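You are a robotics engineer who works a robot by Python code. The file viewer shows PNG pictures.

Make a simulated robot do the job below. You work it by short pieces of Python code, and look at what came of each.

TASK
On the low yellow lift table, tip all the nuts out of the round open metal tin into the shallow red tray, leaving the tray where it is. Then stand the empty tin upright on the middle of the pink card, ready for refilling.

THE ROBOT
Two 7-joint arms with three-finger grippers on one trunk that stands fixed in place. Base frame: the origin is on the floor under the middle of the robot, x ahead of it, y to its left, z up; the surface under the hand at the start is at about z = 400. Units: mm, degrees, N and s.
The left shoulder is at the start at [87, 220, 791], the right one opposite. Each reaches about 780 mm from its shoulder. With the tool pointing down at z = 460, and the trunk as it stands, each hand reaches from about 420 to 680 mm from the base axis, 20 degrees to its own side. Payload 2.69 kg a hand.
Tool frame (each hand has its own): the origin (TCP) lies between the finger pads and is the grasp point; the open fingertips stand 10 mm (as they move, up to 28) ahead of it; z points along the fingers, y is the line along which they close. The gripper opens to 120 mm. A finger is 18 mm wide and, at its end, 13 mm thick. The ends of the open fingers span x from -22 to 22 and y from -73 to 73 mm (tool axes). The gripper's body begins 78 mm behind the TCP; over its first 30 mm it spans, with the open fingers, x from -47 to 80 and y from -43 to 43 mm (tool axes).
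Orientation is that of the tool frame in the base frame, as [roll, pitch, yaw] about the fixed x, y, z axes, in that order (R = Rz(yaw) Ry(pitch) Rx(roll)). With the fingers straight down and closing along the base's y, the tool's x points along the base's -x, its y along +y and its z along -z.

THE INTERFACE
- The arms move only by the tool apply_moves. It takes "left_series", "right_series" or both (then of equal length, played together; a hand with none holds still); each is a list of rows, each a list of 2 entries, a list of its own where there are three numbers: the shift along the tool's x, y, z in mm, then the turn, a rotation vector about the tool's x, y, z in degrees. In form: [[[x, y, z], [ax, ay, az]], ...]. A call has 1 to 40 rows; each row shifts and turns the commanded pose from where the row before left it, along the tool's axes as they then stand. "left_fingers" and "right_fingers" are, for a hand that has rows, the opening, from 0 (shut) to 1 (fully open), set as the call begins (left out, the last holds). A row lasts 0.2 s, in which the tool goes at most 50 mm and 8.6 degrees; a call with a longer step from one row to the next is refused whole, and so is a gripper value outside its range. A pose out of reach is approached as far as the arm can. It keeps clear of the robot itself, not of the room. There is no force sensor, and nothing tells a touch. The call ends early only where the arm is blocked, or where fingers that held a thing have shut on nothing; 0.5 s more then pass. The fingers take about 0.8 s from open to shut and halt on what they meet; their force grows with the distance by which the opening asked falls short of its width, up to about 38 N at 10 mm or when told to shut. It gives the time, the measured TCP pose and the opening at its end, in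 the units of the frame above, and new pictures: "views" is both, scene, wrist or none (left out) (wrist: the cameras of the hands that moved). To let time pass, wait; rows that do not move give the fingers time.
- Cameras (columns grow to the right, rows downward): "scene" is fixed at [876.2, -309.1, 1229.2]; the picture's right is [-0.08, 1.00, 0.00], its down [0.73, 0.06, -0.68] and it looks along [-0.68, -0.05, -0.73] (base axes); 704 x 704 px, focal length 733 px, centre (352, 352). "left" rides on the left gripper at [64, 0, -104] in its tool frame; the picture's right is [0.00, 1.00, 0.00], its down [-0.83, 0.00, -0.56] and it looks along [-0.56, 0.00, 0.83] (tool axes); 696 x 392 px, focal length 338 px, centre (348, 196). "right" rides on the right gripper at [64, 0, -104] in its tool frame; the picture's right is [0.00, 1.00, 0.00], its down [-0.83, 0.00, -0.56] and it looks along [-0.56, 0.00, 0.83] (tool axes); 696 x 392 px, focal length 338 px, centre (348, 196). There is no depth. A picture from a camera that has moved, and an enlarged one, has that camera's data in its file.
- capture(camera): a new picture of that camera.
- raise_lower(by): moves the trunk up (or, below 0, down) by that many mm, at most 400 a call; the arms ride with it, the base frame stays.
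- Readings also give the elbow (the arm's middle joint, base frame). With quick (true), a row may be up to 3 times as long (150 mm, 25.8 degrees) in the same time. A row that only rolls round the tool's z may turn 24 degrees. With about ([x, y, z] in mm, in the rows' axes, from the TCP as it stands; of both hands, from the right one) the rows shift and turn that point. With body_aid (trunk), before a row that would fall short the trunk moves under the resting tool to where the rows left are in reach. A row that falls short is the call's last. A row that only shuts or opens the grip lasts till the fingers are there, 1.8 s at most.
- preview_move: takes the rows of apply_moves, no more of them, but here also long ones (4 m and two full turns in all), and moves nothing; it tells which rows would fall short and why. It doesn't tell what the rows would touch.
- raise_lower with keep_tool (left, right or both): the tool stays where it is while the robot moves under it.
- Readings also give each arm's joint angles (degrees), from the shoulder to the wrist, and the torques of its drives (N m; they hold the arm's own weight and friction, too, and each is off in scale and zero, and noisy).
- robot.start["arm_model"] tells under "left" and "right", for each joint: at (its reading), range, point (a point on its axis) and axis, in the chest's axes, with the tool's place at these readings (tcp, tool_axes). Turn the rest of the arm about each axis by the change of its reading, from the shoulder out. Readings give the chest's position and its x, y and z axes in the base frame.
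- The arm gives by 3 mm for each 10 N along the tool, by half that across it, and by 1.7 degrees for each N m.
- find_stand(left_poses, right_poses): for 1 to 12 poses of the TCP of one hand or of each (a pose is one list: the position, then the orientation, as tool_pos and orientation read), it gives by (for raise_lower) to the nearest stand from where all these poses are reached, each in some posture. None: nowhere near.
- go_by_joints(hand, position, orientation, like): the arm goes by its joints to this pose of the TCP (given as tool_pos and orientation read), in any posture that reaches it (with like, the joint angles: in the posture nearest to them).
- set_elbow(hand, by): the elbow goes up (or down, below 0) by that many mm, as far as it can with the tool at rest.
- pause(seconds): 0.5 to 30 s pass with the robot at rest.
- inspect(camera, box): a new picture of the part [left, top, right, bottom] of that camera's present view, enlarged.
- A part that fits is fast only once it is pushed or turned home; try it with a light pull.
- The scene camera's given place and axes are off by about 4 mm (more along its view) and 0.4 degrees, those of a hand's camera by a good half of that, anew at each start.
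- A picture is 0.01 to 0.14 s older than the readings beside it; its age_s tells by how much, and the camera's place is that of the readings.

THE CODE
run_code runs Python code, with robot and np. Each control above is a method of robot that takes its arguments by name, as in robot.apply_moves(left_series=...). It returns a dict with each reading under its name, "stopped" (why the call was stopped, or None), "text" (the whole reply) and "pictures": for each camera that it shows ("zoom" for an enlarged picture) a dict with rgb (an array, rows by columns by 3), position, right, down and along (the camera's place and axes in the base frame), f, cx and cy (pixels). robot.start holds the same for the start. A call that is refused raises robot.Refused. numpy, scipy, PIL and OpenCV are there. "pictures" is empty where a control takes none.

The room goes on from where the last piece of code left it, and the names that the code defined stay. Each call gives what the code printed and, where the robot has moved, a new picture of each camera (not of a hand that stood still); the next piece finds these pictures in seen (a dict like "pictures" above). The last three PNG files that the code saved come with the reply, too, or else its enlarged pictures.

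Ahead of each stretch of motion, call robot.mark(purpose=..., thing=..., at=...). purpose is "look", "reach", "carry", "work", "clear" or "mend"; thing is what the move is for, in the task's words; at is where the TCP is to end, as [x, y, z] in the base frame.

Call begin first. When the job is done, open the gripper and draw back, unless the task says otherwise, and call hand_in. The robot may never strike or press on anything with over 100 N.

Request:
begin()

```text
The code runs in /workdir/runs/start0.
time_s: 0.0
left_tool_pos: [336.3, -67.6, 713.4]
left_orientation: [-180.0, 0.0, -180.0]
left_finger_gap: 120.1
left_joint angles: [153.8, 1.8, 95.3, 99.1, 114.8, 91.9, -81.2]
left_joint torques: [12.21, 2.23, 6.07, -1.37, -0.03, -0.09, 0.16]
left_elbow: [353.6, 201.6, 913.7]
right_tool_pos: [339.0, -443.5, 782.6]
right_orientation: [-179.9, 0.1, 180.0]
right_finger_gap: 120.2
right_joint angles: [169.6, -14.1, -90.2, 101.7, 50.2, -91.7, -88.3]
right_joint torques: [8.55, -3.46, -4.19, -3.83, -0.07, -0.1, 0.17]
right_elbow: [308.9, -177.4, 976.7]
trunk travel left (down, up): [-160.0, 278.0]
chest position: [72.7, 0.2, 804.0]
chest axes: [[0.7698, 0.0002, -0.6383], [-0.0002, 1.0, 0.0], [0.6383, 0.0001, 0.7698]]
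at 0 s; pictures: scene, right, left
```

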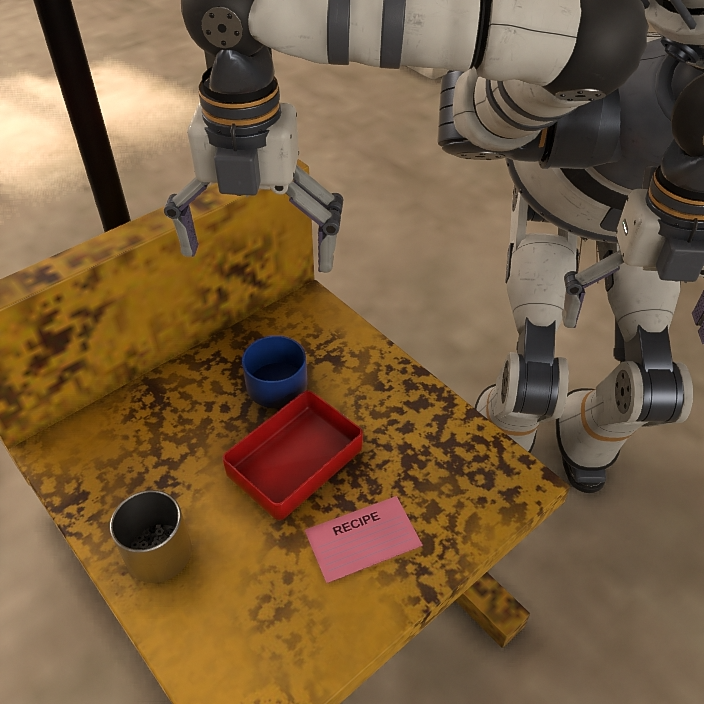

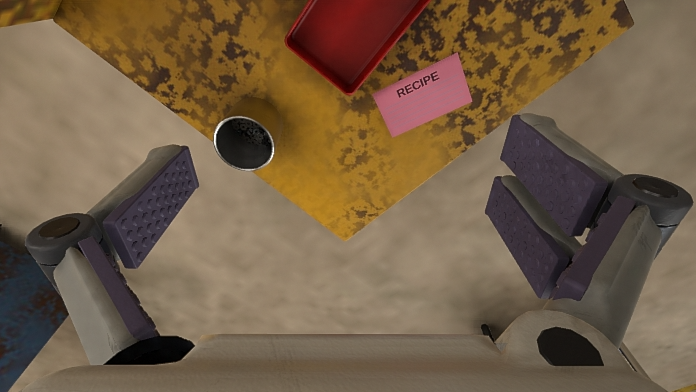

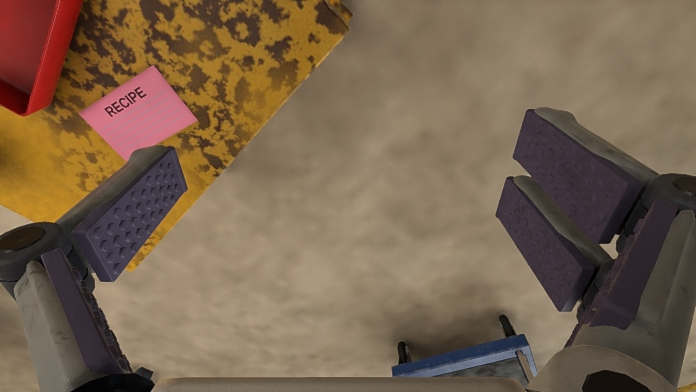

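```python
s=robot.start
for k,v in s.items():
    if k not in('pictures','text'): print(k,v)
for k,p in s['pictures'].items():
    print(k,{a:b for a,b in p.items() if a!='rgb'})
from PIL import Image
z1=robot.inspect(camera='scene',box=[90,470,220,600])
z2=robot.inspect(camera='scene',box=[210,320,440,550])
z3=robot.inspect(camera='right',box=[190,80,310,190])
for i,z in enumerate([z1,z2,z3]):
    p=z['pictures']['zoom']; print({a:b for a,b in p.items() if a!='rgb'},p['rgb'].shape)
    Image.fromarray(p['rgb']).save(f'z{i}.png')
```

```text
stopped None
time_s 0.0
left_tool_pos [336.3, -67.6, 713.4]
left_orientation [-180.0, 0.0, -180.0]
left_finger_gap 120.1
left_joint angles [153.8, 1.8, 95.3, 99.1, 114.8, 91.9, -81.2]
left_joint torques [12.21, 2.23, 6.07, -1.37, -0.03, -0.09, 0.16]
left_elbow [353.6, 201.6, 913.7]
right_tool_pos [339.0, -443.5, 782.6]
right_orientation [-179.9, 0.1, 180.0]
right_finger_gap 120.2
right_joint angles [169.6, -14.1, -90.2, 101.7, 50.2, -91.7, -88.3]
right_joint torques [8.55, -3.46, -4.19, -3.83, -0.07, -0.1, 0.17]
right_elbow [308.9, -177.4, 976.7]
trunk travel left (down, up) [-160.0, 278.0]
chest position [72.7, 0.2, 804.0]
chest axes [[0.7698, 0.0002, -0.6383], [-0.0002, 1.0, 0.0], [0.6383, 0.0001, 0.7698]]
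arm_model {'left': {'at': [153.82, 1.84, 95.35, 99.06, 114.8, 91.86, -81.21], 'range': [[-66.0, 170.0], [-23.0, 147.0], [-147.0, 147.0], [2.0, 144.0], [-164.0, 164.0], [-115.0, 115.0], [-172.0, 172.0]], 'point': [[20.0, 154.2, 0.0], [20.0, 220.2, 0.0], [58.5, 223.0, 78.4], [146.4, 201.4, 263.2], [146.6, 112.9, 282.3], [121.4, -67.7, 269.1], [156.5, -67.7, 226.8]], 'axis': [[0.0, -1.0, 0.0], [-0.8974, 0.0, 0.4412], [-0.441, -0.0321, -0.8969], [0.8948, -0.0931, -0.4366], [0.1381, 0.9878, 0.0723], [0.7607, -0.1525, 0.6309], [-0.6384, 0.0001, 0.7697]], 'slides': [False, False, False, False, False, False, False], 'tcp': [262.0, -67.7, 99.5], 'tool_axes': [[-0.7697, -0.0004, -0.6384], [-0.0003, 1.0, -0.0003], [0.6384, -0.0001, -0.7697]]}, 'right': {'at': [169.6, -14.14, -90.23, 101.72, 50.16, -91.74, -88.27], 'range': [[-66.0, 170.0], [-23.0, 147.0], [-147.0, 147.0], [2.0, 144.0], [-164.0, 164.0], [-115.0, 115.0], [-172.0, 172.0]], 'point': [[20.0, -154.2, 0.0], [20.0, -220.2, 0.0], [35.3, -198.9, 83.3], [72.1, -176.5, 284.6], [77.5, -261.3, 316.0], [78.2, -443.9, 323.8], [113.4, -443.9, 281.5]], 'axis': [[0.0, -1.0, 0.0], [0.9836, 0.0, -0.1806], [0.1751, 0.2443, 0.9537], [0.9837, -0.0038, -0.1796], [0.0038, -0.9991, 0.0423], [-0.7682, -0.03, -0.6395], [0.6398, 0.0004, -0.7685]], 'slides': [False, False, False, False, False, False, False], 'tcp': [219.3, -443.8, 154.4], 'tool_axes': [[-0.7685, 0.0002, -0.6398], [-0.0001, 1.0, 0.0004], [0.6398, 0.0004, -0.7685]]}}
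scene {'position': array([ 876.2, -309.1, 1229.2]), 'right': array([-0.0753,  0.9972,  0.    ]), 'down': array([ 0.729 ,  0.055 , -0.6823]), 'along': array([-0.6804, -0.0514, -0.731 ]), 'f': 733.2, 'cx': 352.0, 'cy': 352.0, 'age_s': 0.026}
right {'position': array([ 275.5, -444.4,  886.7]), 'right': array([-6.3e-03,  1.0e+00,  3.0e-04]), 'down': array([0.8305, 0.0051, 0.5571]), 'along': array([ 0.5571,  0.0038, -0.8305]), 'f': 338.4, 'cx': 348.0, 'cy': 196.0, 'age_s': 0.022}
left {'position': array([272.5, -67.7, 816.7]), 'right': array([3.1e-03, 1.0e+00, 9.0e-04]), 'down': array([ 0.8311, -0.0031,  0.5561]), 'along': array([ 0.5561, -0.0009, -0.8311]), 'f': 338.4, 'cx': 348.0, 'cy': 196.0, 'age_s': 0.022}
{'position': array([ 876.2, -309.1, 1229.2]), 'right': array([-0.0753,  0.9972,  0.    ]), 'down': array([ 0.729 ,  0.055 , -0.6823]), 'along': array([-0.6804, -0.0514, -0.731 ]), 'f': 3970.4, 'cx': 1418.8, 'cy': -639.0, 'age_s': 0.026} (704, 704, 3)
{'position': array([ 876.2, -309.1, 1229.2]), 'right': array([-0.0753,  0.9972,  0.    ]), 'down': array([ 0.729 ,  0.055 , -0.6823]), 'along': array([-0.6804, -0.0514, -0.731 ]), 'f': 2244.2, 'cx': 434.6, 'cy': 97.9, 'age_s': 0.026} (704, 704, 3)
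{'position': array([ 275.5, -444.4,  886.7]), 'right': array([-6.3e-03,  1.0e+00,  3.0e-04]), 'down': array([0.8305, 0.0051, 0.5571]), 'along': array([ 0.5571,  0.0038, -0.8305]), 'f': 1205.9, 'cx': 697.2, 'cy': 413.4, 'age_s': 0.022} (392, 696, 3)
at 0 s; pictures: z0.png, z1.png, z2.png
```

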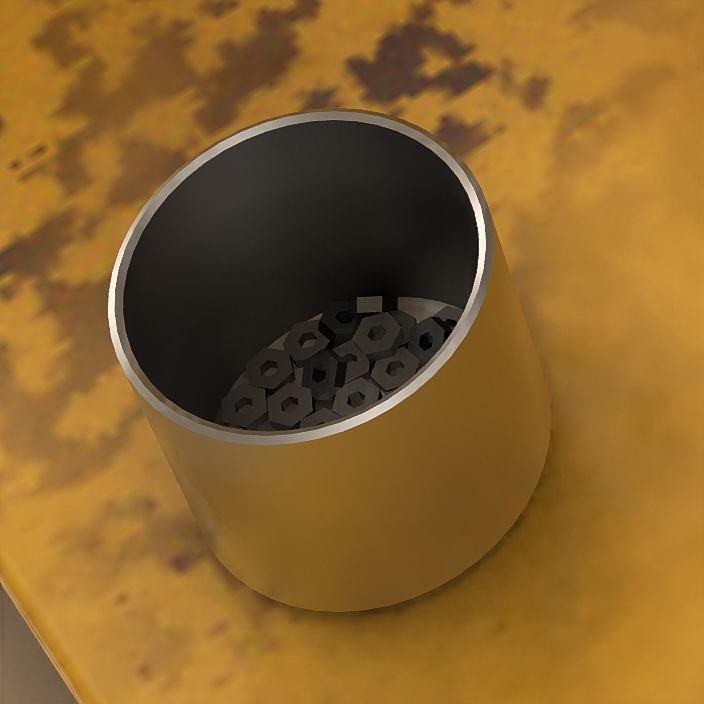

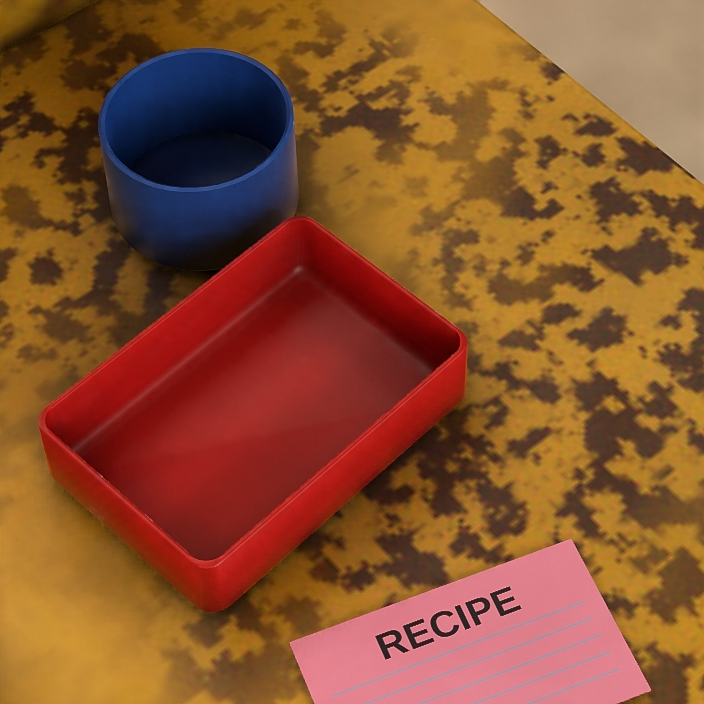

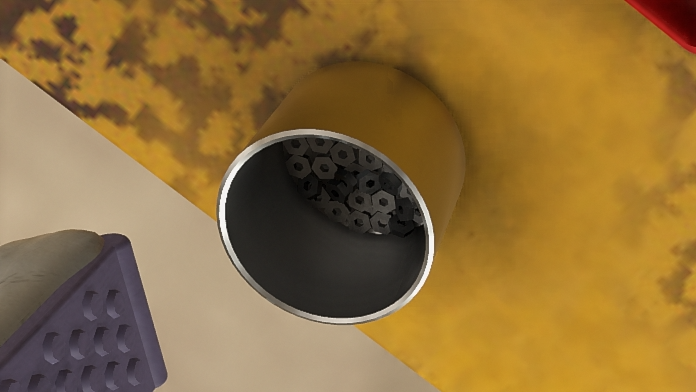

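```python
Z={'s_tin':z1['pictures']['zoom'],'s_tray':z2['pictures']['zoom'],'r_tin':z3['pictures']['zoom']}
Z['s_card']=robot.inspect(camera='scene',box=[295,470,435,610])['pictures']['zoom']
Z['r_card']=robot.inspect(camera='right',box=[270,0,520,141])['pictures']['zoom']
Z['l_card']=robot.inspect(camera='left',box=[0,40,230,170])['pictures']['zoom']
for k in ['s_card','r_card','l_card']: Image.fromarray(Z[k]['rgb']).save(k+'.png')
def ray(p,u,v):
    d=p['along']+p['right']*(u-p['cx'])/p['f']+p['down']*(v-p['cy'])/p['f']
    return np.array(p['position'],float),d/np.linalg.norm(d)
def onz(p,u,v,z):
    o,d=ray(p,u,v); return o+d*(z-o[2])/d[2]
def proj(p,X):
    X=np.asarray(X,float)-p['position']
    return np.stack([p['cx']+p['f']*(X@p['right'])/(X@p['along']),p['cy']+p['f']*(X@p['down'])/(X@p['along'])],-1)
def tri(*obs):
    A=np.zeros((3,3));b=np.zeros(3)
    for p,u,v in obs:
        o,d=ray(p,u,v);M=np.eye(3)-np.outer(d,d);A+=M;b+=M@o
    X=np.linalg.solve(A,b)
    return X,[float(np.linalg.norm(np.cross(X-ray(*o)[0],ray(*o)[1]))) for o in obs]
np.set_printoptions(precision=1,suppress=True)
```

```text
at 0 s; pictures: s_card.png, r_card.png, l_card.png
```

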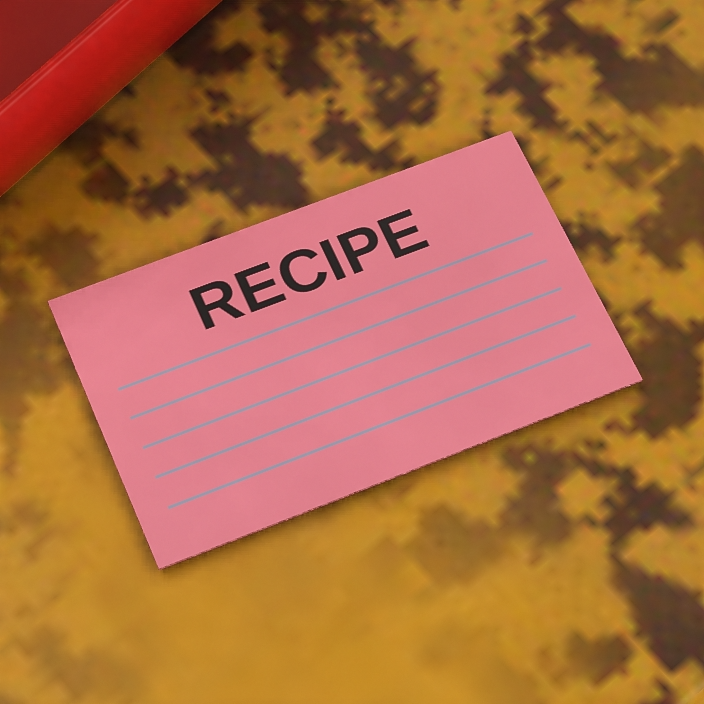

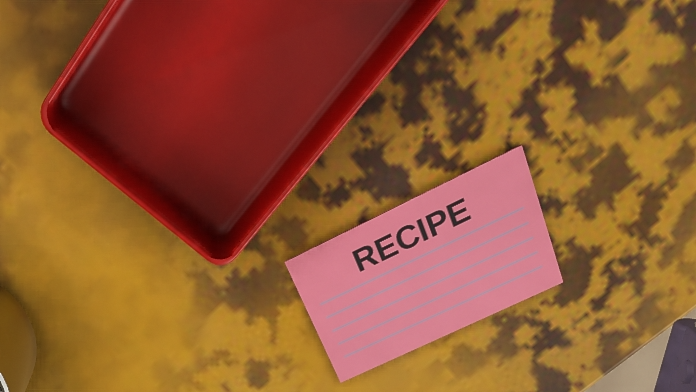

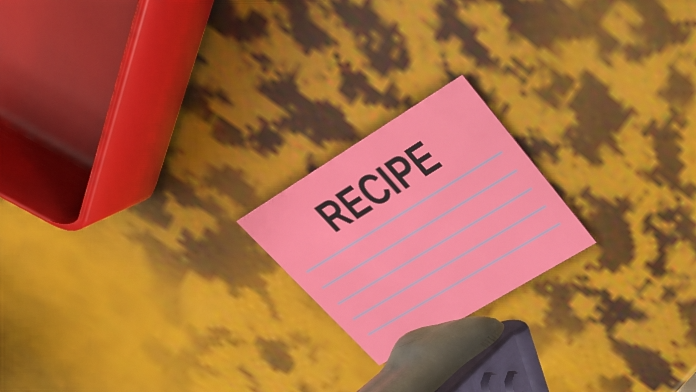

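```python
sc=[(48,301),(511,131),(642,380),(160,569)]
rc=[(285,262),(522,145),(563,283),(341,383)]
lc=[(236,221),(462,74),(597,242),None]
C=[]
for a,b,c in zip(sc,rc,lc):
    obs=[(Z['s_card'],*a),(Z['r_card'],*b)]+([(Z['l_card'],*c)] if c else [])
    X,e=tri(*obs);C.append(X);print(X,np.round(e,1), tri(*obs[:2])[0], tri(*obs[1:])[0] if c else None)
C=np.array(C);print(C.mean(0),np.linalg.norm(C-np.roll(C,1,0),axis=1))
from scipy.optimize import least_squares
srim=[(108,300),(120,245),(150,197),(230,133),(340,109),(430,132),(480,190),(494,255),(470,332),(400,403),(330,433),(250,445),(180,428),(130,380)]
rrim=[(217,207),(228,166),(260,139),(305,129),(360,141),(405,175),(430,220),(435,252),(418,295),(380,318),(340,324),(290,313),(245,279),(224,243)]
for z in [470,480,490,500]:
    for k,pts in(('s_tin',srim),('r_tin',rrim)):
        P=np.array([onz(Z[k],*q,z) for q in pts])[:,:2]
        r=least_squares(lambda x:np.linalg.norm(P-x[:2],axis=1)-x[2],[*P.mean(0),40])
        print(z,k,r.x,np.abs(r.fun).max())
# tray corners
for a,b in [((42,420),(43,117)),((208,567),(220,264))]:
    print(tri((Z['s_tray'],*a),(Z['r_card'],*b)))
print(tri((Z['s_tray'],208,567),(Z['l_card'],76,229)))
```

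```text
[ 421.  -405.6  408.1] [2.9 3.6 1. ] [ 421.4 -405.9  410.2] [ 423.2 -408.5  403.2]
[ 363.9 -293.6  406.9] [4.3 5.  1. ] [ 364.7 -294.2  409.1] [ 366.  -296.3  400.6]
[ 431.4 -259.3  405.8] [4.3 5.  0.9] [ 431.7 -259.9  407.5] [ 434.6 -261.6  399. ]
[ 488.3 -371.7  408.2] [3.4 3.4] [ 488.3 -371.7  408.2] None
[ 426.2 -332.5  407.2] [ 75.4 125.7  75.8 126. ]
470 s_tin [ 455.2 -582.3   40.9] 0.5564400144055242
470 r_tin [ 473.2 -583.1   40.4] 0.8245931316409596
480 s_tin [ 460.7 -578.7   40.4] 0.5491107201665315
480 r_tin [ 468.4 -579.8   39.4] 0.8048044795140896
490 s_tin [ 466.3 -575.1   39.8] 0.5417814259191474
490 r_tin [ 463.7 -576.5   38.5] 0.7850158274309607
500 s_tin [ 471.8 -571.5   39.3] 0.5344521315928574
500 r_tin [ 459.  -573.1   37.5] 0.7652271755537612
(array([ 347.8, -516.1,  450.7]), [2.2282406304408733, 2.2282406304407982])
(array([ 411. , -438.5,  447.4]), [3.6563339561053225, 3.6563339561053683])
(array([ 409.7, -435.1,  445.9]), [0.12834281685382862, 0.1283428168538854])
at 0 s; pictures: none, as the robot has not moved
```

```python
Z['s_corner']=robot.inspect(camera='scene',box=[440,400,600,560])['pictures']['zoom']
Z['r_corner']=robot.inspect(camera='right',box=[440,0,660,124])['pictures']['zoom']
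Z['l_corner']=robot.inspect(camera='left',box=[130,0,380,141])['pictures']['zoom']
for k in ['s_corner','r_corner','l_corner']: Image.fromarray(Z[k]['rgb']).save(k+'.png')
S=s['pictures']['scene'];Rc=s['pictures']['right'];Lc=s['pictures']['left']
for n,q in dict(c1=(567,491),c2=(316,282),c3=(8,447),e=(172,703),e2=(340,703)).items(): print(n,onz(S,*q,403))
print(onz(Rc,345,240,403),onz(Rc,53,19,403),onz(Rc,633,25,403))
for q in [(40,420),(303,215),(467,340),(208,568)]: print('tray',onz(Z['s_tray'],*q,445))
for z in (455,465,475): print('cup',onz(Z['s_tray'],197,120,z))
print('cup bottom',onz(Z['s_tray'],205,270,403))
for z in (550,600,650): print('wall top',onz(S,308,170,z),onz(S,0,310,z))
```

```text
c1 [334.3 -67.6 403. ]
c2 [ -49.8 -440.1  403. ]
c3 [ 321.  -825.5  403. ]
e [ 631.8 -519.9  403. ]
e2 [ 618.3 -341.4  403. ]
[ 699.9 -447.2  403. ] [ 330.8 -819.7  403. ] [333.  -77.4 403. ]
tray [ 344.  -516.1  445. ]
tray [ 223.6 -418.6  445. ]
tray [ 288.6 -339.4  445. ]
tray [ 409.5 -435.2  445. ]
cup [ 178.1 -473.3  455. ]
cup [ 187.1 -471.2  465. ]
cup [ 196.1 -469.   475. ]
cup bottom [ 225.6 -466.5  403. ]
wall top [-160.  -460.1  550. ] [ 202.8 -832.6  550. ]
wall top [ -83.7 -449.   600. ] [ 252.4 -794.1  600. ]
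wall top [  -7.4 -437.9  650. ] [ 301.9 -755.5  650. ]
at 0 s; pictures: s_corner.png, r_corner.png, l_corner.png
```

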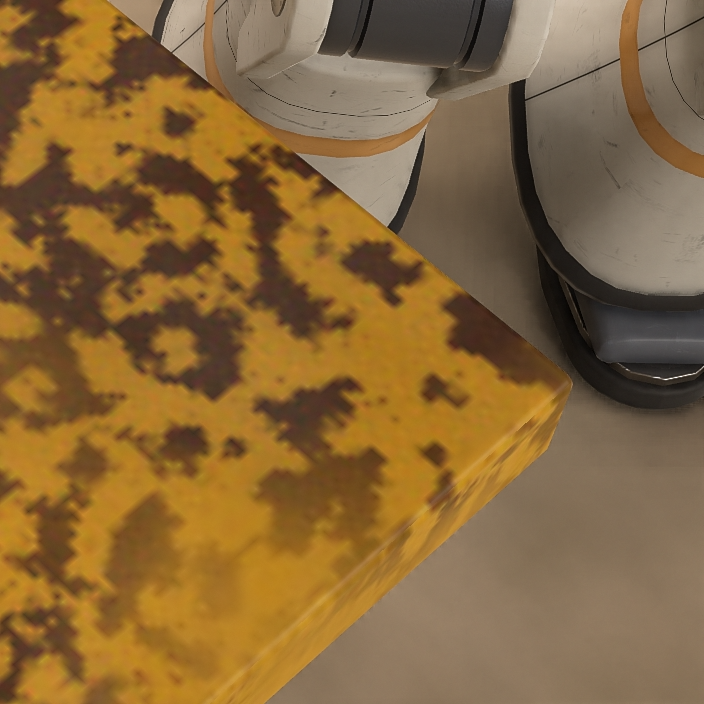

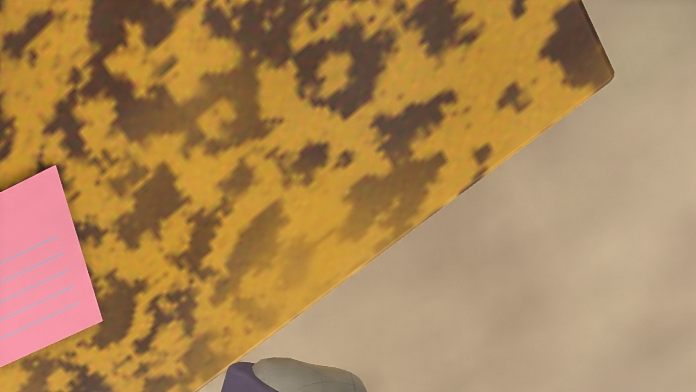

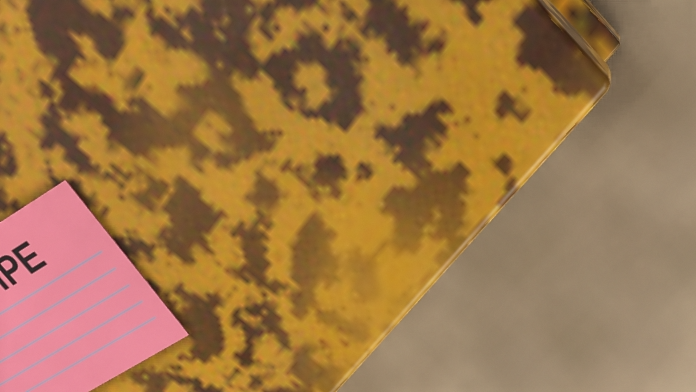

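```python
from scipy.spatial.transform import Rotation as Rot, Slerp
def adj(p,x):
    B=np.stack([p['right'],p['down'],p['along']],1)
    B2=B@Rot.from_rotvec(np.radians(x[3:6])).as_matrix()
    q=dict(p);q['position']=p['position']+B@x[:3];q['right'],q['down'],q['along']=B2.T
    return q
pl=[]
for a,b,c in zip(sc,rc,lc):
    pl.append([('s_card',a),('r_card',b)]+([('l_card',c)] if c else []))
for a,b,c in [((434,453),(483,153),(502,165)),((233,447),(345,159),(364,172)),((442,388),(513,95),(509,104)),((184,440),(313,155),(329,167))]:
    pl.append([('s_corner',a),('r_corner',b),('l_corner',c)])
def res(x,extra=None):
    cam={'s':x[0:6],'r':x[6:12],'l':x[12:18]};zt=x[18];tin=x[19:23]
    r=list(x[0:6]/[4,4,6,.4,.4,.4])+list(x[6:12]/[2.3,2.3,2.3,.23,.23,.23])+list(x[12:18]/[2.3,2.3,2.3,.23,.23,.23])
    for i,o in enumerate(pl):
        P=np.array([onz(adj(Z[k],cam[k[0]]),*q,zt+(0.5 if i<4 else 0)) for k,q in o])[:,:2]
        r+=list(((P-P.mean(0))/0.6).ravel())
    for k,pts in rims:
        P=np.array([onz(adj(Z[k],cam[k[0]]),*q,tin[2]) for q in pts])[:,:2]
        r+=list((np.linalg.norm(P-tin[:2],axis=1)-tin[3])/0.7)
    return np.array(r)
rims=[('s_tin',srim),('r_tin',rrim)]
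x0=np.r_[np.zeros(18),403,465,-576,487,39]
sol=least_squares(res,x0);xb=sol.x
np.set_printoptions(precision=2,suppress=True,linewidth=160)
print(xb,sol.cost);print(np.sqrt(np.diag(np.linalg.inv(sol.jac.T@sol.jac)))[18:])
cc=np.array([onz(adj(Z['s_card'],xb[:6]),*q,xb[18]) for q in sc]);print(cc,cc.mean(0),np.linalg.norm(cc-np.roll(cc,1,0),axis=1))
# arm model
M=s['arm_model']['right']
chP=np.array(s['chest position']);chR=np.array(s['chest axes']).T
def fk(q,chP=chP,chR=chR):
    R=np.eye(3);t=np.zeros(3);pts=[]
    for i in range(7):
        a=np.array(M['axis'][i]);a=a/np.linalg.norm(a);p=np.array(M['point'][i])
        pts.append(chP+chR@(R@p+t))
        Ri=Rot.from_rotvec(a*np.radians(q[i]-M['at'][i])).as_matrix()
        t=t+R@(p-Ri@p);R=R@Ri
    return chP+chR@(R@np.array(M['tcp'])+t),chR@R@np.array(M['tool_axes']).T,np.array(pts)
print(fk(s['right_joint angles']))
print(robot.preview_move(right_series=[[[0,0,100],[0,0,90]]]))
```

```text
[  -1.22    2.82    3.06   -0.27   -0.16   -0.35    0.9     0.59   -4.53    0.07    0.19    0.15   -0.52   -0.38    3.51   -0.03    0.19    0.06  400.74
  468.4  -579.08  477.81   39.99] 12.305402543187578
[4.08 2.3  2.94 3.52 0.33]
[[ 423.36 -405.25  400.74]
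 [ 365.06 -292.46  400.74]
 [ 432.67 -257.64  400.74]
 [ 490.97 -370.12  400.74]] [ 428.02 -331.37  400.74] [ 76.19 126.97  76.04 126.69]
(array([ 340.34, -443.77,  782.72]), array([[-1., -0.,  0.],
       [-0.,  1.,  0.],
       [-0.,  0., -1.]]), array([[  88.13, -154.  ,  791.23],
       [  88.14, -220.  ,  791.23],
       [ 153.1 , -198.74,  845.6 ],
       [ 309.93, -176.46,  977.07],
       [ 334.16, -261.27,  997.74],
       [ 339.72, -443.87, 1003.19],
       [ 339.85, -443.87,  948.16]]))
{'stopped': None, 'text': 'every row is in reach', 'every row is in reach': '', 'pictures': {}}
at 0 s; pictures: scene
```

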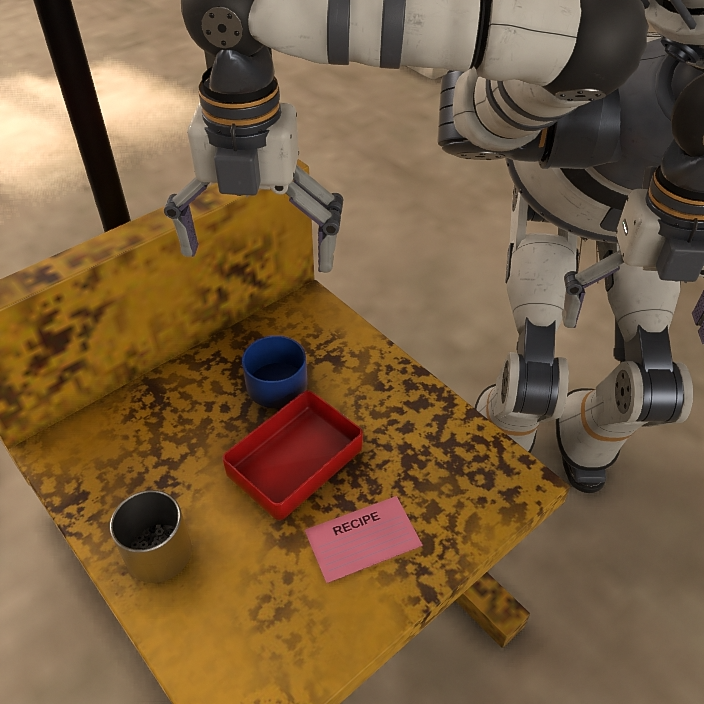

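```python
zt=xb[18]
St=adj(Z['s_tin'],xb[:6]);Sy=adj(Z['s_tray'],xb[:6]);Rcard=adj(Z['r_card'],xb[6:12]);Lcard=adj(Z['l_card'],xb[12:18])
bot=np.array([onz(St,*q,zt) for q in [(222,565),(280,602),(340,611),(410,597),(480,553),(530,494),(549,445)]]);print('bottom r',np.linalg.norm(bot[:,:2]-xb[19:21],axis=1))
print(tri((Sy,208,567),(Rcard,220,264),(Lcard,76,229)),tri((Sy,40,420),(Rcard,42,117)))
def line(a,b,z): 
    A=onz(Sy,*a,z)[:2];B=onz(Sy,*b,z)[:2];return np.cross([*A,1],[*B,1])
zr=440
Ls=[line((50,403),(288,219),zr),line((316,219),(461,328),zr),line((462,351),(225,561),zr),line((192,563),(44,431),zr)]
TC=np.array([(lambda v:v[:2]/v[2])(np.cross(Ls[i],Ls[(i+1)%4])) for i in range(4)]);print(TC,TC.mean(0),np.linalg.norm(TC-np.roll(TC,1,0),axis=1))
def ori(th,al,ph=0):
    th,al=np.radians([th,al])
    z=np.array([np.cos(al)*np.cos(th),np.cos(al)*np.sin(th),-np.sin(al)]);x=np.array([np.sin(al)*np.cos(th),np.sin(al)*np.sin(th),np.cos(al)])
    return np.stack([x,np.cross(z,x),z],1)@Rot.from_euler('z',ph,degrees=True).as_matrix()
def rows(p0,R0,poses):
    out=[]
    for p,R in poses:
        out.append([(R0.T@(p-p0)).tolist(),np.degrees(Rot.from_matrix(R0.T@R).as_rotvec()).tolist()]);p0,R0=p,R
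    return out
def mx(r): return max(np.linalg.norm(a) for a,b in r),max(np.linalg.norm(b) for a,b in r),len(r)
def meas(r): return np.array(r['right_tool_pos']),Rot.from_euler('xyz',r['right_orientation'],degrees=True).as_matrix()
lo,hi=np.array(M['range']).T
def ik(p,R,q0,w=0.0):
    def f(q):
        a,B,_=fk(q);return np.r_[a-p,200*Rot.from_matrix(B.T@R).as_rotvec(),0.05*(q-q0),w*((q-(lo+hi)/2)/((hi-lo)/2))**3]
    r=least_squares(f,np.clip(q0,lo+.01,hi-.01),bounds=(lo,hi));return r.x,np.linalg.norm(r.fun[:6])
p0,R0=meas(s)
TH,AL=-98,20
G=np.array([468.4,-579.1,zt+43])
h=np.array([np.cos(np.radians(TH)),np.sin(np.radians(TH)),0])
PG=G-65*h+[0,0,60]
path=[(p0+(PG-p0)*t,ori(-180+(TH+180)*t,90+(AL-90)*t)) for t in np.linspace(0,1,9)[1:]]+[(G,ori(TH,AL)),(G+[0,0,70],ori(TH,AL))]
path+=[(np.array([430,-530,520])*(1-t)+t*np.array([350,-450,525]),ori(TH,AL-8*t,160*t)) for t in np.linspace(0,1,7)[1:]]
path+=[(np.array([400,-400,540.]),ori(-85,16,80)),(np.array([428,-331,500.]),ori(-70,20,0)),(np.array([428,-331,444.]),ori(-70,20,0))]
q=np.array(s['right_joint angles'])
for p,R in path:
    q,e=ik(p,R,q,0.7);print(p,q.round(0),round(e,1),fk(q)[2][3].round(0))
print(robot.preview_move(right_series=rows(p0,R0,path))['text'])
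```

```text
bottom r [39.99 39.62 39.36 39.05 38.51 39.3  39.98]
(array([ 413.27, -438.42,  437.41]), [0.8056220512100939, 0.9305739026422556, 0.3051334903301117]) (array([ 348.36, -519.  ,  437.02]), [0.03161124504498388, 0.03161124504494736])
[[ 226.   -422.68]
 [ 292.98 -338.66]
 [ 418.77 -436.9 ]
 [ 349.95 -522.6 ]] [ 321.93 -430.21] [159.21 107.46 159.61 109.92]
[ 356.31 -452.4   747.74] [163. -13. -86.  97.  49. -90. -93.] 0.0 [ 331. -183.  950.]
[ 373.61 -461.31  712.89] [156. -13. -83.  92.  47. -86. -96.] 0.0 [ 349. -182.  918.]
[ 390.92 -470.21  678.03] [149. -14. -80.  88.  45. -82. -99.] 0.0 [ 362. -175.  884.]
[ 408.22 -479.12  643.17] [ 142.  -17.  -79.   85.   43.  -75. -100.] 0.0 [ 370. -163.  847.]
[ 425.53 -488.02  608.32] [ 134.  -20.  -78.   83.   41.  -67. -100.] 0.0 [ 371. -148.  809.]
[ 442.83 -496.92  573.46] [126. -23. -79.  81.  38. -58. -99.] 0.0 [ 367. -133.  768.]
[ 460.14 -505.83  538.6 ] [124. -23. -69.  79.  19. -46. -84.] 0.2 [ 364. -131.  753.]
[ 477.45 -514.73  503.74] [116. -23. -68.  76.   2. -38. -68.] 0.1 [ 356. -130.  714.]
[ 468.4  -579.1   443.74] [106.  -9. -69.  59.   2. -38. -63.] 0.0 [ 352. -199.  666.]
[ 468.4  -579.1   513.74] [117. -14. -68.  74.   0. -32. -70.] 0.0 [ 367. -174.  716.]
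[ 416.67 -516.67  520.83] [129. -23. -48.  95. -36. -31. -10.] 0.3 [ 364. -126.  771.]
[ 403.33 -503.33  521.67] [133. -23. -42.  99. -47. -34.  27.] 0.1 [ 364. -124.  785.]
[ 390.  -490.   522.5] [135. -23. -36. 102. -54. -38.  62.] 0.1 [ 364. -122.  795.]
[ 376.67 -476.67  523.33] [137. -23. -32. 105. -59. -42.  95.] 0.1 [ 363. -120.  803.]
[ 363.33 -463.33  524.17] [139. -23. -27. 108. -62. -46. 126.] 0.1 [ 362. -118.  808.]
[ 350. -450.  525.] [140. -23. -23. 111. -64. -50. 157.] 0.1 [ 361. -116.  812.]
[ 400. -400.  540.] [150. -23. -11. 115. -78. -55.  81.] 0.1 [ 351. -111.  858.]
[ 428. -331.  500.] [147. -23.   0. 114. -91. -64.   8.] 0.1 [ 352. -106.  844.]
[ 428. -331.  444.] [135. -21.  -1. 104. -93. -67.   9.] 0.0 [ 362. -118.  789.]
right hand would fall short: row 5, 6, 7, 8, 9, 10, 11, 12, 13, 14, 15, 16, 17, 18, 19 (row 5: the arm would meet the other arm; short by 39.0 mm and 13.0 degrees; another posture of the arm reaches the last pose; with body_aid the robot looks for a place from which the rows are in reach)
at 0 s; pictures: scene
```

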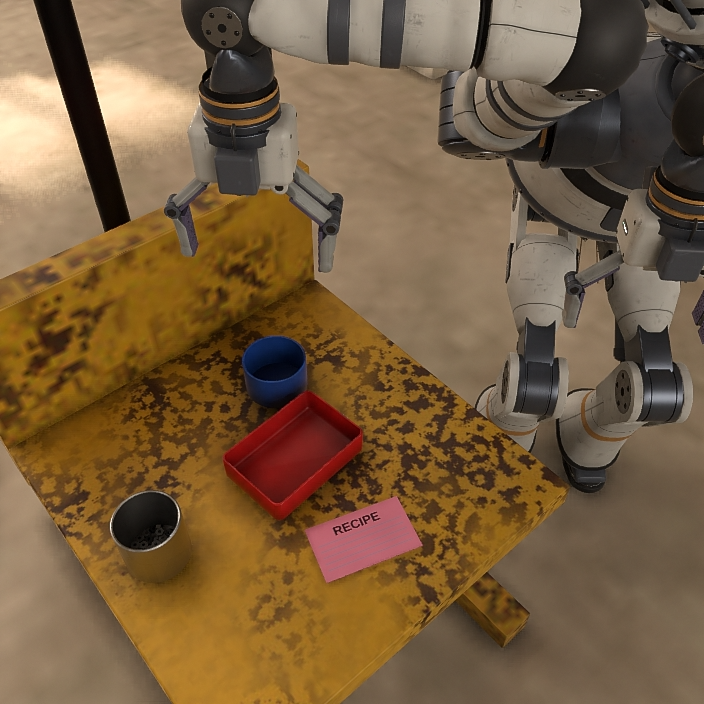

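```python
def mkpath(TH,AL,THp,THc):
    h=np.array([np.cos(np.radians(TH)),np.sin(np.radians(TH)),0])
    PG=G-65*h+[0,0,60]
    path=[(p0+(PG-p0)*t,ori(-180+(TH+180)*t,90+(AL-90)*t)) for t in np.linspace(0,1,9)[1:]]+[(G,ori(TH,AL)),(G+[0,0,70],ori(TH,AL))]
    path+=[(np.array([430,-530,520])*(1-t)+t*np.array([360,-460,525]),ori(TH+(THp-TH)*t,AL-8*t,160*t)) for t in np.linspace(0,1,7)[1:]]
    path+=[(np.array([400,-400,540.]),ori((THp+THc)/2,16,80)),(np.array([428,-331,500.]),ori(THc,AL,0)),(np.array([428,-331,444.]),ori(THc,AL,0))]
    hc=np.array([np.cos(np.radians(THc)),np.sin(np.radians(THc)),0])
    path+=[(np.array([428,-331,444.])-70*hc+[0,0,70],ori(THc,AL,0))]
    return path
for args in [(-98,20,-98,-70),(-92,20,-92,-60),(-85,22,-85,-50)]:
    path=mkpath(*args)
    for dy in (0,160,240):
        L=[[[0,dy/8,0],[0,0,0]]]*8+[[[0,0,0],[0,0,0]]]*(len(path)-8)
        print(args,dy,robot.preview_move(right_series=rows(p0,R0,path),left_series=L)['text'])
rng=np.random.default_rng(0)
path=mkpath(-95,20,-95,-60)
for i in (8,15,18,19):
    sols=[]
    for k in range(30):
        q,e=ik(*path[i],rng.uniform(lo,hi))
        if e<2: sols.append(np.r_[q,fk(q)[2][3]].round(0))
    print(i);print(np.array(sorted(sols,key=lambda v:v[0])))
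```

```text
(-98, 20, -98, -70) 0 right hand would fall short: row 5, 6, 7, 8, 9, 10, 11, 12, 13, 14, 15, 16, 17, 18, 19, 20 (row 5: the arm would meet the other arm; short by 39.0 mm and 13.0 degrees; another posture of the arm reaches the last pose; with body_aid the robot looks for a place from which the rows are in reach)
(-98, 20, -98, -70) 160 right hand would fall short: row 14, 15, 16, 17, 18, 19, 20 (row 14: the arm would meet the robot's body; short by 7.0 mm and 12.0 degrees; another posture of the arm reaches the last pose; with body_aid the robot looks for a place from which the rows are in reach)
(-98, 20, -98, -70) 240 right hand would fall short: row 14, 15, 16, 17, 18, 19, 20 (row 14: the arm would meet the robot's body; short by 7.0 mm and 12.0 degrees; another posture of the arm reaches the last pose; with body_aid the robot looks for a place from which the rows are in reach)
(-92, 20, -92, -60) 0 right hand would fall short: row 4, 5, 6, 7, 8, 9, 10, 11, 12, 13, 14, 15, 16, 17, 18, 19, 20 (row 4: the arm would meet the other arm; short by 18.0 mm and 7.0 degrees; another posture of the arm reaches the last pose; with body_aid the robot looks for a place from which the rows are in reach)
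(-92, 20, -92, -60) 160 right hand would fall short: row 13, 14, 15, 16, 17, 18, 19, 20 (row 13: the arm would meet the robot's body; short by 8.0 mm and 13.0 degrees; another posture of the arm reaches the last pose; with body_aid the robot looks for a place from which the rows are in reach)
(-92, 20, -92, -60) 240 right hand would fall short: row 13, 14, 15, 16, 17, 18, 19, 20 (row 13: the arm would meet the robot's body; short by 8.0 mm and 13.0 degrees; another posture of the arm reaches the last pose; with body_aid the robot looks for a place from which the rows are in reach)
(-85, 22, -85, -50) 0 right hand would fall short: row 4, 5, 6, 7, 8, 9, 10, 11, 12, 13, 14, 15, 16, 17, 18, 19, 20 (row 4: the arm would meet the other arm; short by 37.0 mm and 13.0 degrees; another posture of the arm reaches the last pose; with body_aid the robot looks for a place from which the rows are in reach)
(-85, 22, -85, -50) 160 right hand would fall short: row 11, 12, 13, 14, 15, 16, 17, 18, 19, 20 (row 11: the arm would meet the robot's body; short by 6.0 mm and 2.0 degrees; another posture of the arm reaches the last pose; with body_aid the robot looks for a place from which the rows are in reach)
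(-85, 22, -85, -50) 240 right hand would fall short: row 11, 12, 13, 14, 15, 16, 17, 18, 19, 20 (row 11: the arm would meet the robot's body; short by 6.0 mm and 2.0 degrees; another posture of the arm reaches the last pose; with body_aid the robot looks for a place from which the rows are in reach)
8
[[ -66.  136. -127.   64. -137.  -90.  -38.  301. -405.  714.]
 [  69.   37.  146.   64.  159.  -97.  -75.  227. -385.  593.]
 [  69.   37.  147.   64.  -22.   97.  105.  226. -384.  592.]
 [  69.   37.  147.   64.  -22.   97.  105.  227. -384.  592.]
 [  69.   37.  147.   64.  -22.   97.  105.  226. -384.  592.]
 [  73.   41.  136.   64.  -13.   99.  110.  232. -397.  608.]
 [  84.   47.  111.   64.    6.   99.  121.  249. -414.  643.]
 [  99.  -13.  -83.   63.   22.  -35.  -75.  337. -184.  641.]
 [ 104.   47.   73.   64. -150.  -95.  -45.  282. -415.  690.]
 [ 115.   -6.  -51.   64.  -33.  -36.  -43.  366. -212.  701.]
 [ 115.   43.   50.   64.   45.   89.  143.  304. -403.  717.]
 [ 118.   41.   44.   63.   49.   87.  144.  311. -397.  723.]
 [ 120.   -0.  -38.   64.  -52.  -42.  -34.  372. -235.  722.]
 [ 121.   38.   35.   64.   56.   83.  147.  322. -386.  733.]
 [ 123.    4.  -28.   64.  115.   47.  151.  373. -255.  735.]
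 [ 125.   32.   20.   64. -113.  -76.  -29.  339. -364.  745.]
 [ 127.   24.    6.   64. -100.  -68.  -26.  354. -335.  752.]
 [ 127.   13.  -12.   64.  -83.  -57.  -26.  369. -292.  749.]]
15
[[ 135.   39.   31.  111. -117. -115.  156.  325. -392.  791.]
 [ 136.   39.   31.  111.   63.  115.  -24.  325. -392.  791.]
 [ 136.   39.   31.  111.   63.  115.  -24.  325. -392.  791.]
 [ 136.   39.   31.  111.   63.  115.  -24.  325. -392.  791.]
 [ 137.   37.   28.  111.   65.  113.  -22.  330. -385.  797.]
 [ 139.  -23.  -25.  111.  -69.  -48.  159.  362. -117.  808.]
 [ 139.  -23.  -25.  111.  111.   48.  -20.  362. -117.  808.]
 [ 139.  -22.  -24.  111.  110.   49.  -20.  363. -123.  811.]
 [ 140.   31.   21.  111.   71.  106.  -20.  344. -361.  813.]
 [ 143.  -10.  -13.  111.   99.   62.  -16.  374. -175.  832.]
 [ 144.   16.    8.  111.   81.   90.  -16.  367. -297.  836.]
 [ 145.    6.   -0.  111.  -92.  -79.  165.  375. -251.  841.]
 [ 145.   15.    6.  111.   83.   89.  -15.  368. -290.  837.]]
18
[[  38.   21.  147.  110.  126.  -99.  -94.  105. -309.  513.]
 [  38.   21.  147.  110.  -54.   99.   86.  105. -309.  513.]
 [  40.   23.  145.  110.  128. -101.  -93.  111. -317.  516.]
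 [  41.   24.  143.  110.  129. -103.  -91.  116. -324.  519.]
 [  45.   29.  136.  110.  134. -107.  -87.  133. -343.  529.]
 [  55.   36.  123.  110.  145. -115.  -78.  169. -370.  553.]
 [  55.   36.  123.  110.  145. -115.  -77.  169. -370.  554.]
 [ 118.   27.   41.  110.   35.  115.  167.  346. -336.  716.]
 [ 118.   27.   41.  110.   35.  115.  167.  346. -336.  716.]
 [ 118.   27.   41.  110. -145. -115.  -13.  346. -336.  716.]
 [ 118.   27.   41.  110.   35.  115.  167.  346. -336.  716.]
 [ 132.    2.   15.  110.   60.   92. -172.  380. -222.  774.]
 [ 132.    2.   15.  110. -120.  -93.    8.  380. -224.  774.]
 [ 132.    2.   15.  110.   60.   92. -172.  380. -222.  774.]
 [ 132.    2.   15.  110.   60.   93. -172.  380. -223.  774.]
 [ 133.   -6.    9.  110.   65.   85. -168.  378. -185.  782.]
 [ 134.  -23.   -4.  110. -105.  -67.   18.  358. -108.  784.]
 [ 134.  -23.   -4.  110. -105.  -67.   18.  358. -108.  784.]
 [ 134.  -23.   -4.  110. -105.  -67.   18.  358. -108.  784.]
 [ 134.  -23.   -4.  110. -105.  -67.   18.  358. -108.  784.]
 [ 134.  -23.   -4.  110. -105.  -67.   18.  358. -108.  784.]
 [ 134.  -23.   -4.  110.   75.   67. -162.  358. -108.  784.]
 [ 134.  -13.    3.  110.   70.   77. -165.  372. -151.  785.]]
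19
[[  33.    5.  147.  124.  108. -102. -113.   77. -232.  499.]
 [  33.    5.  147.  124.  -72.  102.   67.   77. -232.  499.]
 [  33.    5.  147.  124.  108. -102. -113.   77. -232.  499.]
 [  33.    5.  147.  124.  108. -102. -113.   77. -232.  499.]
 [  41.   16.  137.  124.  116. -115. -107.  117. -282.  507.]
 [  41.   16.  137.  124.  116. -115. -108.  117. -282.  507.]
 [  41.   16.  137.  124.  116. -115. -107.  117. -282.  507.]
 [  41.   16.  137.  124.  116. -115. -107.  117. -282.  507.]
 [  41.   16.  137.  124.  -64.  115.   72.  117. -282.  507.]
 [ 134.    9.   36.  124. -116. -115.    5.  379. -249.  789.]
 [ 137.    5.   33.  124.   67.  110. -172.  380. -230.  802.]
 [ 137.    4.   32.  124.   68.  110. -172.  380. -228.  804.]
 [ 137.    5.   33.  124.   67.  110. -172.  380. -230.  802.]
 [ 137.    5.   33.  124.   67.  110. -172.  380. -230.  803.]
 [ 141.   -3.   27.  124. -107. -101.   11.  378. -192.  824.]
 [ 145.  -10.   22.  124.   77.   93. -166.  370. -156.  839.]
 [ 149.  -23.   15.  124.  -97.  -79.   16.  347.  -99.  853.]
 [ 149.  -23.   15.  124.  -97.  -79.   16.  347.  -99.  853.]
 [ 149.  -23.   15.  124.  -97.  -79.   16.  347.  -99.  854.]]
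at 0 s; pictures: scene
```

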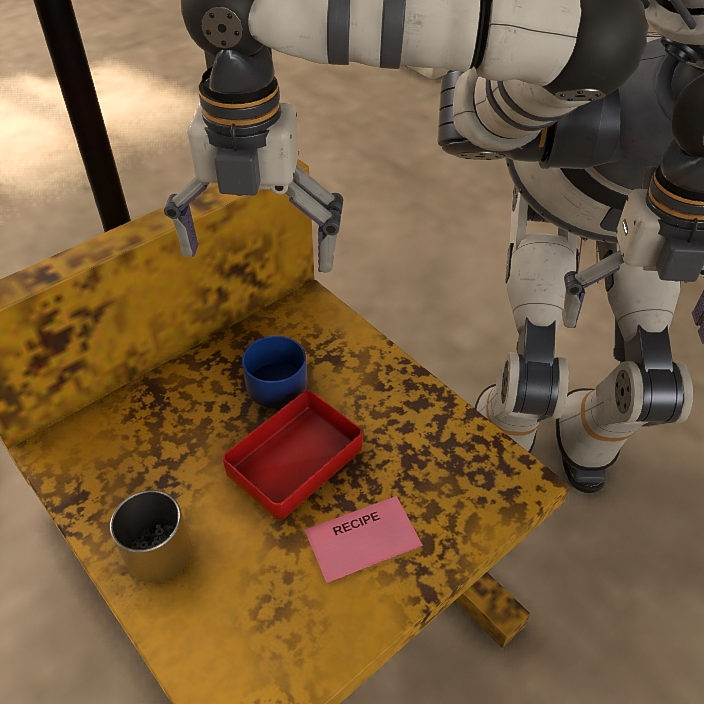

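```python
Lpts=np.array([[336,-67.6+y,713.4+z] for y,z in [(-73,-10),(-90,35),(-45,80),(-45,130),(-45,180),(-50,220)]]+[[383,-110,800],[256,-110,800]])
def segd(P,a,b):
    t=np.clip((P-a)@(b-a)/((b-a)@(b-a)),0,1);return np.linalg.norm(P-(a+t[:,None]*(b-a)),axis=1).min()
def ikj2(p,R,q0,j2):
    def f(q):
        a,B,_=fk(q);return np.r_[a-p,200*Rot.from_matrix(B.T@R).as_rotvec(),q[1]-j2]
    return least_squares(f,q0,bounds=(lo,hi)).x
for args,j2 in [((-95,20,-95,-80),10),((-95,20,-95,-90),20)]:
    path=mkpath(*args)
    q=ikj2(*path[7],np.array([135,10,-15,77,-80,-55,-25.]),j2);qpg=q.copy()
    print(args,j2)
    for i in range(7,len(path)):
        if i>7:
            sl=Slerp([0,1],Rot.from_matrix([path[i-1][1],path[i][1]]))
            for t in (.25,.5,.75,1): q,e=ik(path[i-1][0]*(1-t)+t*path[i][0],sl(t).as_matrix(),q)
        pts=fk(q)[2];print(path[i][0],q.round(0),pts[3].round(0),pts[5].round(0),round(min(segd(Lpts,pts[3],pts[5]),segd(Lpts,pts[1],pts[3]))))
qs=np.array(s['right_joint angles'])
for t in np.linspace(0,1,9):
    a,B,pts=fk(qs+(qpg-qs)*t);print(a.round(0),B[:,2],pts[3].round(0))
print(robot.find_stand(right_poses=[[*p,*Rot.from_matrix(R).as_euler('xyz',degrees=True)] for p,R in [path[i] for i in (7,8,12,15,17,18,19)]])['text'])
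```

```text
(-95, 20, -95, -80) 10
[ 474.07 -514.35  503.74] [141.  10.  -5.  80. -87. -67. -22.] [ 374. -273.  820.] [ 492. -308.  579.] 125
[ 468.4  -579.1   443.74] [127.  17.  -6.  64. -89. -61. -26.] [ 365. -307.  751.] [ 486. -373.  519.] 134
[ 468.4  -579.1   513.74] [142.  16. -10.  78. -91. -61. -25.] [ 366. -307.  822.] [ 486. -373.  589.] 149
[ 418.33 -518.33  520.83] [147.  10.  -8.  98. -93. -65.  17.] [ 370. -273.  851.] [ 437. -310.  591.] 139
[ 406.67 -506.67  521.67] [147.   8.  -8. 101. -93. -67.  47.] [ 371. -265.  850.] [ 425. -297.  587.] 130
[ 395.  -495.   522.5] [147.   7.  -7. 104. -92. -70.  77.] [ 372. -258.  849.] [ 413. -284.  583.] 120
[ 383.33 -483.33  523.33] [146.   5.  -5. 106. -92. -72. 106.] [ 374. -250.  847.] [ 402. -271.  579.] 110
[ 371.67 -471.67  524.17] [146.   4.  -4. 109. -91. -74. 136.] [ 375. -242.  844.] [ 390. -258.  575.] 100
[ 360. -460.  525.] [145.   2.  -3. 111. -89. -75. 165.] [ 376. -233.  841.] [ 379. -245.  571.] 89
[ 400. -400.  540.] [151.  -3.   4. 112. -89. -77.  81.] [ 369. -203.  870.] [ 391. -188.  601.] 58
[ 428. -331.  500.] [145.  -9.  11. 106. -89. -78.   0.] [ 372. -170.  842.] [ 392. -127.  575.] 43
[ 428. -331.  444.] [134.  -9.   9.  96. -90. -78.   1.] [ 376. -168.  786.] [ 392. -127.  519.] 42
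[ 415.84 -262.06  514.  ] [147. -15.  20. 104. -80. -85.  -1.] [ 363. -136.  848.] [380. -58. 589.] 20
(-95, 20, -95, -90) 20
[ 474.07 -514.35  503.74] [141.  20.   8.  80. -99. -77. -23.] [ 363. -316.  817.] [ 492. -308.  579.] 153
[ 468.4  -579.1   443.74] [ 127.   24.    7.   64. -101.  -69.  -26.] [ 353. -337.  752.] [ 486. -373.  519.] 158
[ 468.4  -579.1   513.74] [ 142.   26.    3.   78. -103.  -71.  -27.] [ 350. -348.  821.] [ 486. -373.  589.] 172
[ 418.33 -518.33  520.83] [ 148.   24.    5.   98. -104.  -81.   14.] [ 351. -337.  846.] [ 437. -310.  591.] 169
[ 406.67 -506.67  521.67] [ 147.   25.    8.  101. -106.  -85.   44.] [ 350. -339.  844.] [ 425. -297.  587.] 170
[ 395.  -495.   522.5] [ 146.   26.   10.  104. -106.  -90.   73.] [ 350. -342.  840.] [ 413. -284.  583.] 166
[ 383.33 -483.33  523.33] [ 145.   27.   13.  106. -107.  -94.  103.] [ 349. -346.  834.] [ 402. -271.  579.] 161
[ 371.67 -471.67  524.17] [ 143.   28.   16.  109. -108.  -99.  132.] [ 348. -349.  826.] [ 390. -258.  575.] 157
[ 360. -460.  525.] [ 141.   29.   19.  111. -108. -104.  161.] [ 348. -353.  817.] [ 379. -245.  571.] 153
[ 400. -400.  540.] [ 145.   18.   22.  108.  -98. -100.   77.] [ 364. -302.  842.] [ 409. -188.  601.] 105
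[ 428. -331.  500.] [139.   8.  27.  97. -93. -98.  -5.] [ 379. -247.  811.] [ 428. -124.  575.] 78
[ 428. -331.  444.] [129.   5.  26.  87. -96. -95.  -5.] [ 379. -235.  761.] [ 428. -124.  519.] 77
[ 428. -261.  514.] [ 138.    0.   34.   92.  -87. -104.   -4.] [ 380. -205.  809.] [428. -54. 589.] 57
[ 340. -444.  783.] [ 0.  0. -1.] [ 310. -176.  977.]
[ 294. -440.  733.] [-0.41  0.09 -0.91] [ 327. -197.  959.]
[ 258. -448.  709.] [-0.73  0.07 -0.68] [ 340. -217.  940.]
[ 244. -471.  694.] [-0.91 -0.08 -0.41] [ 351. -236.  919.]
[ 255. -501.  674.] [-0.93 -0.31 -0.21] [ 359. -254.  897.]
[ 289. -528.  640.] [-0.82 -0.57 -0.12] [ 364. -270.  876.]
[ 341. -542.  593.] [-0.61 -0.78 -0.13] [ 366. -286.  855.]
[ 405. -537.  544.] [-0.36 -0.9  -0.23] [ 366. -301.  835.]
[ 474. -514.  504.] [-0.08 -0.94 -0.34] [ 363. -316.  817.]
by: None
at 0 s; pictures: scene
```

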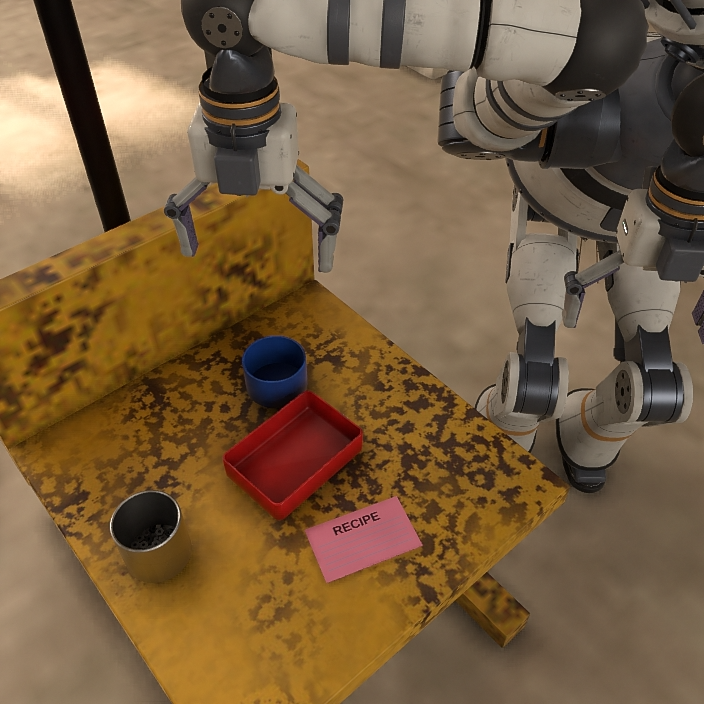

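```python
def eul(R): return Rot.from_matrix(R).as_euler('xyz',degrees=True).tolist()
for i in (7,8,12,15,17,18,19): print(i,robot.find_stand(right_poses=[[*map(float,path[i][0]),*eul(path[i][1])]])['text'])
def sim(q,pa,Ra,path,sub=3):
    out=[]
    for p,R in path:
        sl=Slerp([0,1],Rot.from_matrix([Ra,R]))
        for t in np.linspace(0,1,sub+1)[1:]: q,e=ik(pa*(1-t)+t*p,sl(t).as_matrix(),q)
        pa,Ra=p,R;out.append(q)
    return np.array(out)
for k in (0,0.5,1.0):
    path=mkpath(-98,20,-98,-90);PG=path[7][0]
    path[:8]=[(p0+(PG-p0)*t,ori(-180+82*(t-k*t*(1-t)),90-70*(t+k*t*(1-t)))) for t in np.linspace(0,1,9)[1:]]
    Q=sim(qs,p0,R0,path);print(k);print(Q[[3,7,8,12,15,18,19]].round(0))
    L=[[[0,200/8,0],[0,0,0]]]*8+[[[0,0,0],[0,0,0]]]*(len(path)-8)
    print(robot.preview_move(right_series=rows(p0,R0,path),left_series=L)['text'])
```

```text
7 by: 0.0
8 by: -100.0
12 by: None
15 by: 0.0
17 by: -100.0
18 by: 100.0
19 by: None
0
[[ 143.  -17.  -78.   85.   42.  -75. -100.]
 [ 116.  -23.  -68.   76.    2.  -38.  -67.]
 [ 106.   -9.  -70.   59.    2.  -38.  -63.]
 [ 134.  -23.  -38.  101.  -52.  -37.   59.]
 [ 138.  -23.  -26.  108.  -63.  -48.  154.]
 [ 134.  -15.    2.   87.  -73.  -73.   -7.]
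 [ 147.  -21.   12.   92.  -65.  -80.  -10.]]
right hand would fall short: row 14, 15, 16, 17, 18, 19, 20 (row 14: the arm would meet the robot's body; short by 7.0 mm and 12.0 degrees; the last pose is in reach with the trunk moved by 150.0 mm; with body_aid the robot looks for a place from which the rows are in reach)
0.5
[[137. -12. -80.  72.  37. -86. -86.]
 [116. -23. -68.  76.   2. -38. -68.]
 [106.  -9. -70.  59.   2. -38. -63.]
 [134. -23. -38. 101. -52. -37.  59.]
 [138. -23. -26. 108. -63. -48. 154.]
 [134. -15.   2.  87. -73. -73.  -7.]
 [147. -21.  12.  92. -65. -80. -10.]]
right hand would fall short: row 14, 15, 16, 17, 18, 19, 20 (row 14: the arm would meet the robot's body; short by 7.0 mm and 12.0 degrees; the last pose is in reach with the trunk moved by 150.0 mm; with body_aid the robot looks for a place from which the rows are in reach)
1.0
[[ 132.   -4.  -81.   55.   33. -101.  -74.]
 [ 116.  -23.  -68.   76.    2.  -38.  -68.]
 [ 106.   -9.  -70.   59.    2.  -38.  -64.]
 [ 134.  -23.  -38.  101.  -52.  -37.   59.]
 [ 138.  -23.  -26.  108.  -63.  -48.  154.]
 [ 134.  -15.    2.   87.  -73.  -73.   -7.]
 [ 147.  -21.   12.   92.  -65.  -80.  -10.]]
right hand would fall short: row 14, 15, 16, 17, 18, 19, 20 (row 14: the arm would meet the robot's body; short by 8.0 mm and 12.0 degrees; the last pose is in reach with the trunk moved by 150.0 mm; with body_aid the robot looks for a place from which the rows are in reach)
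at 0 s; pictures: scene
```

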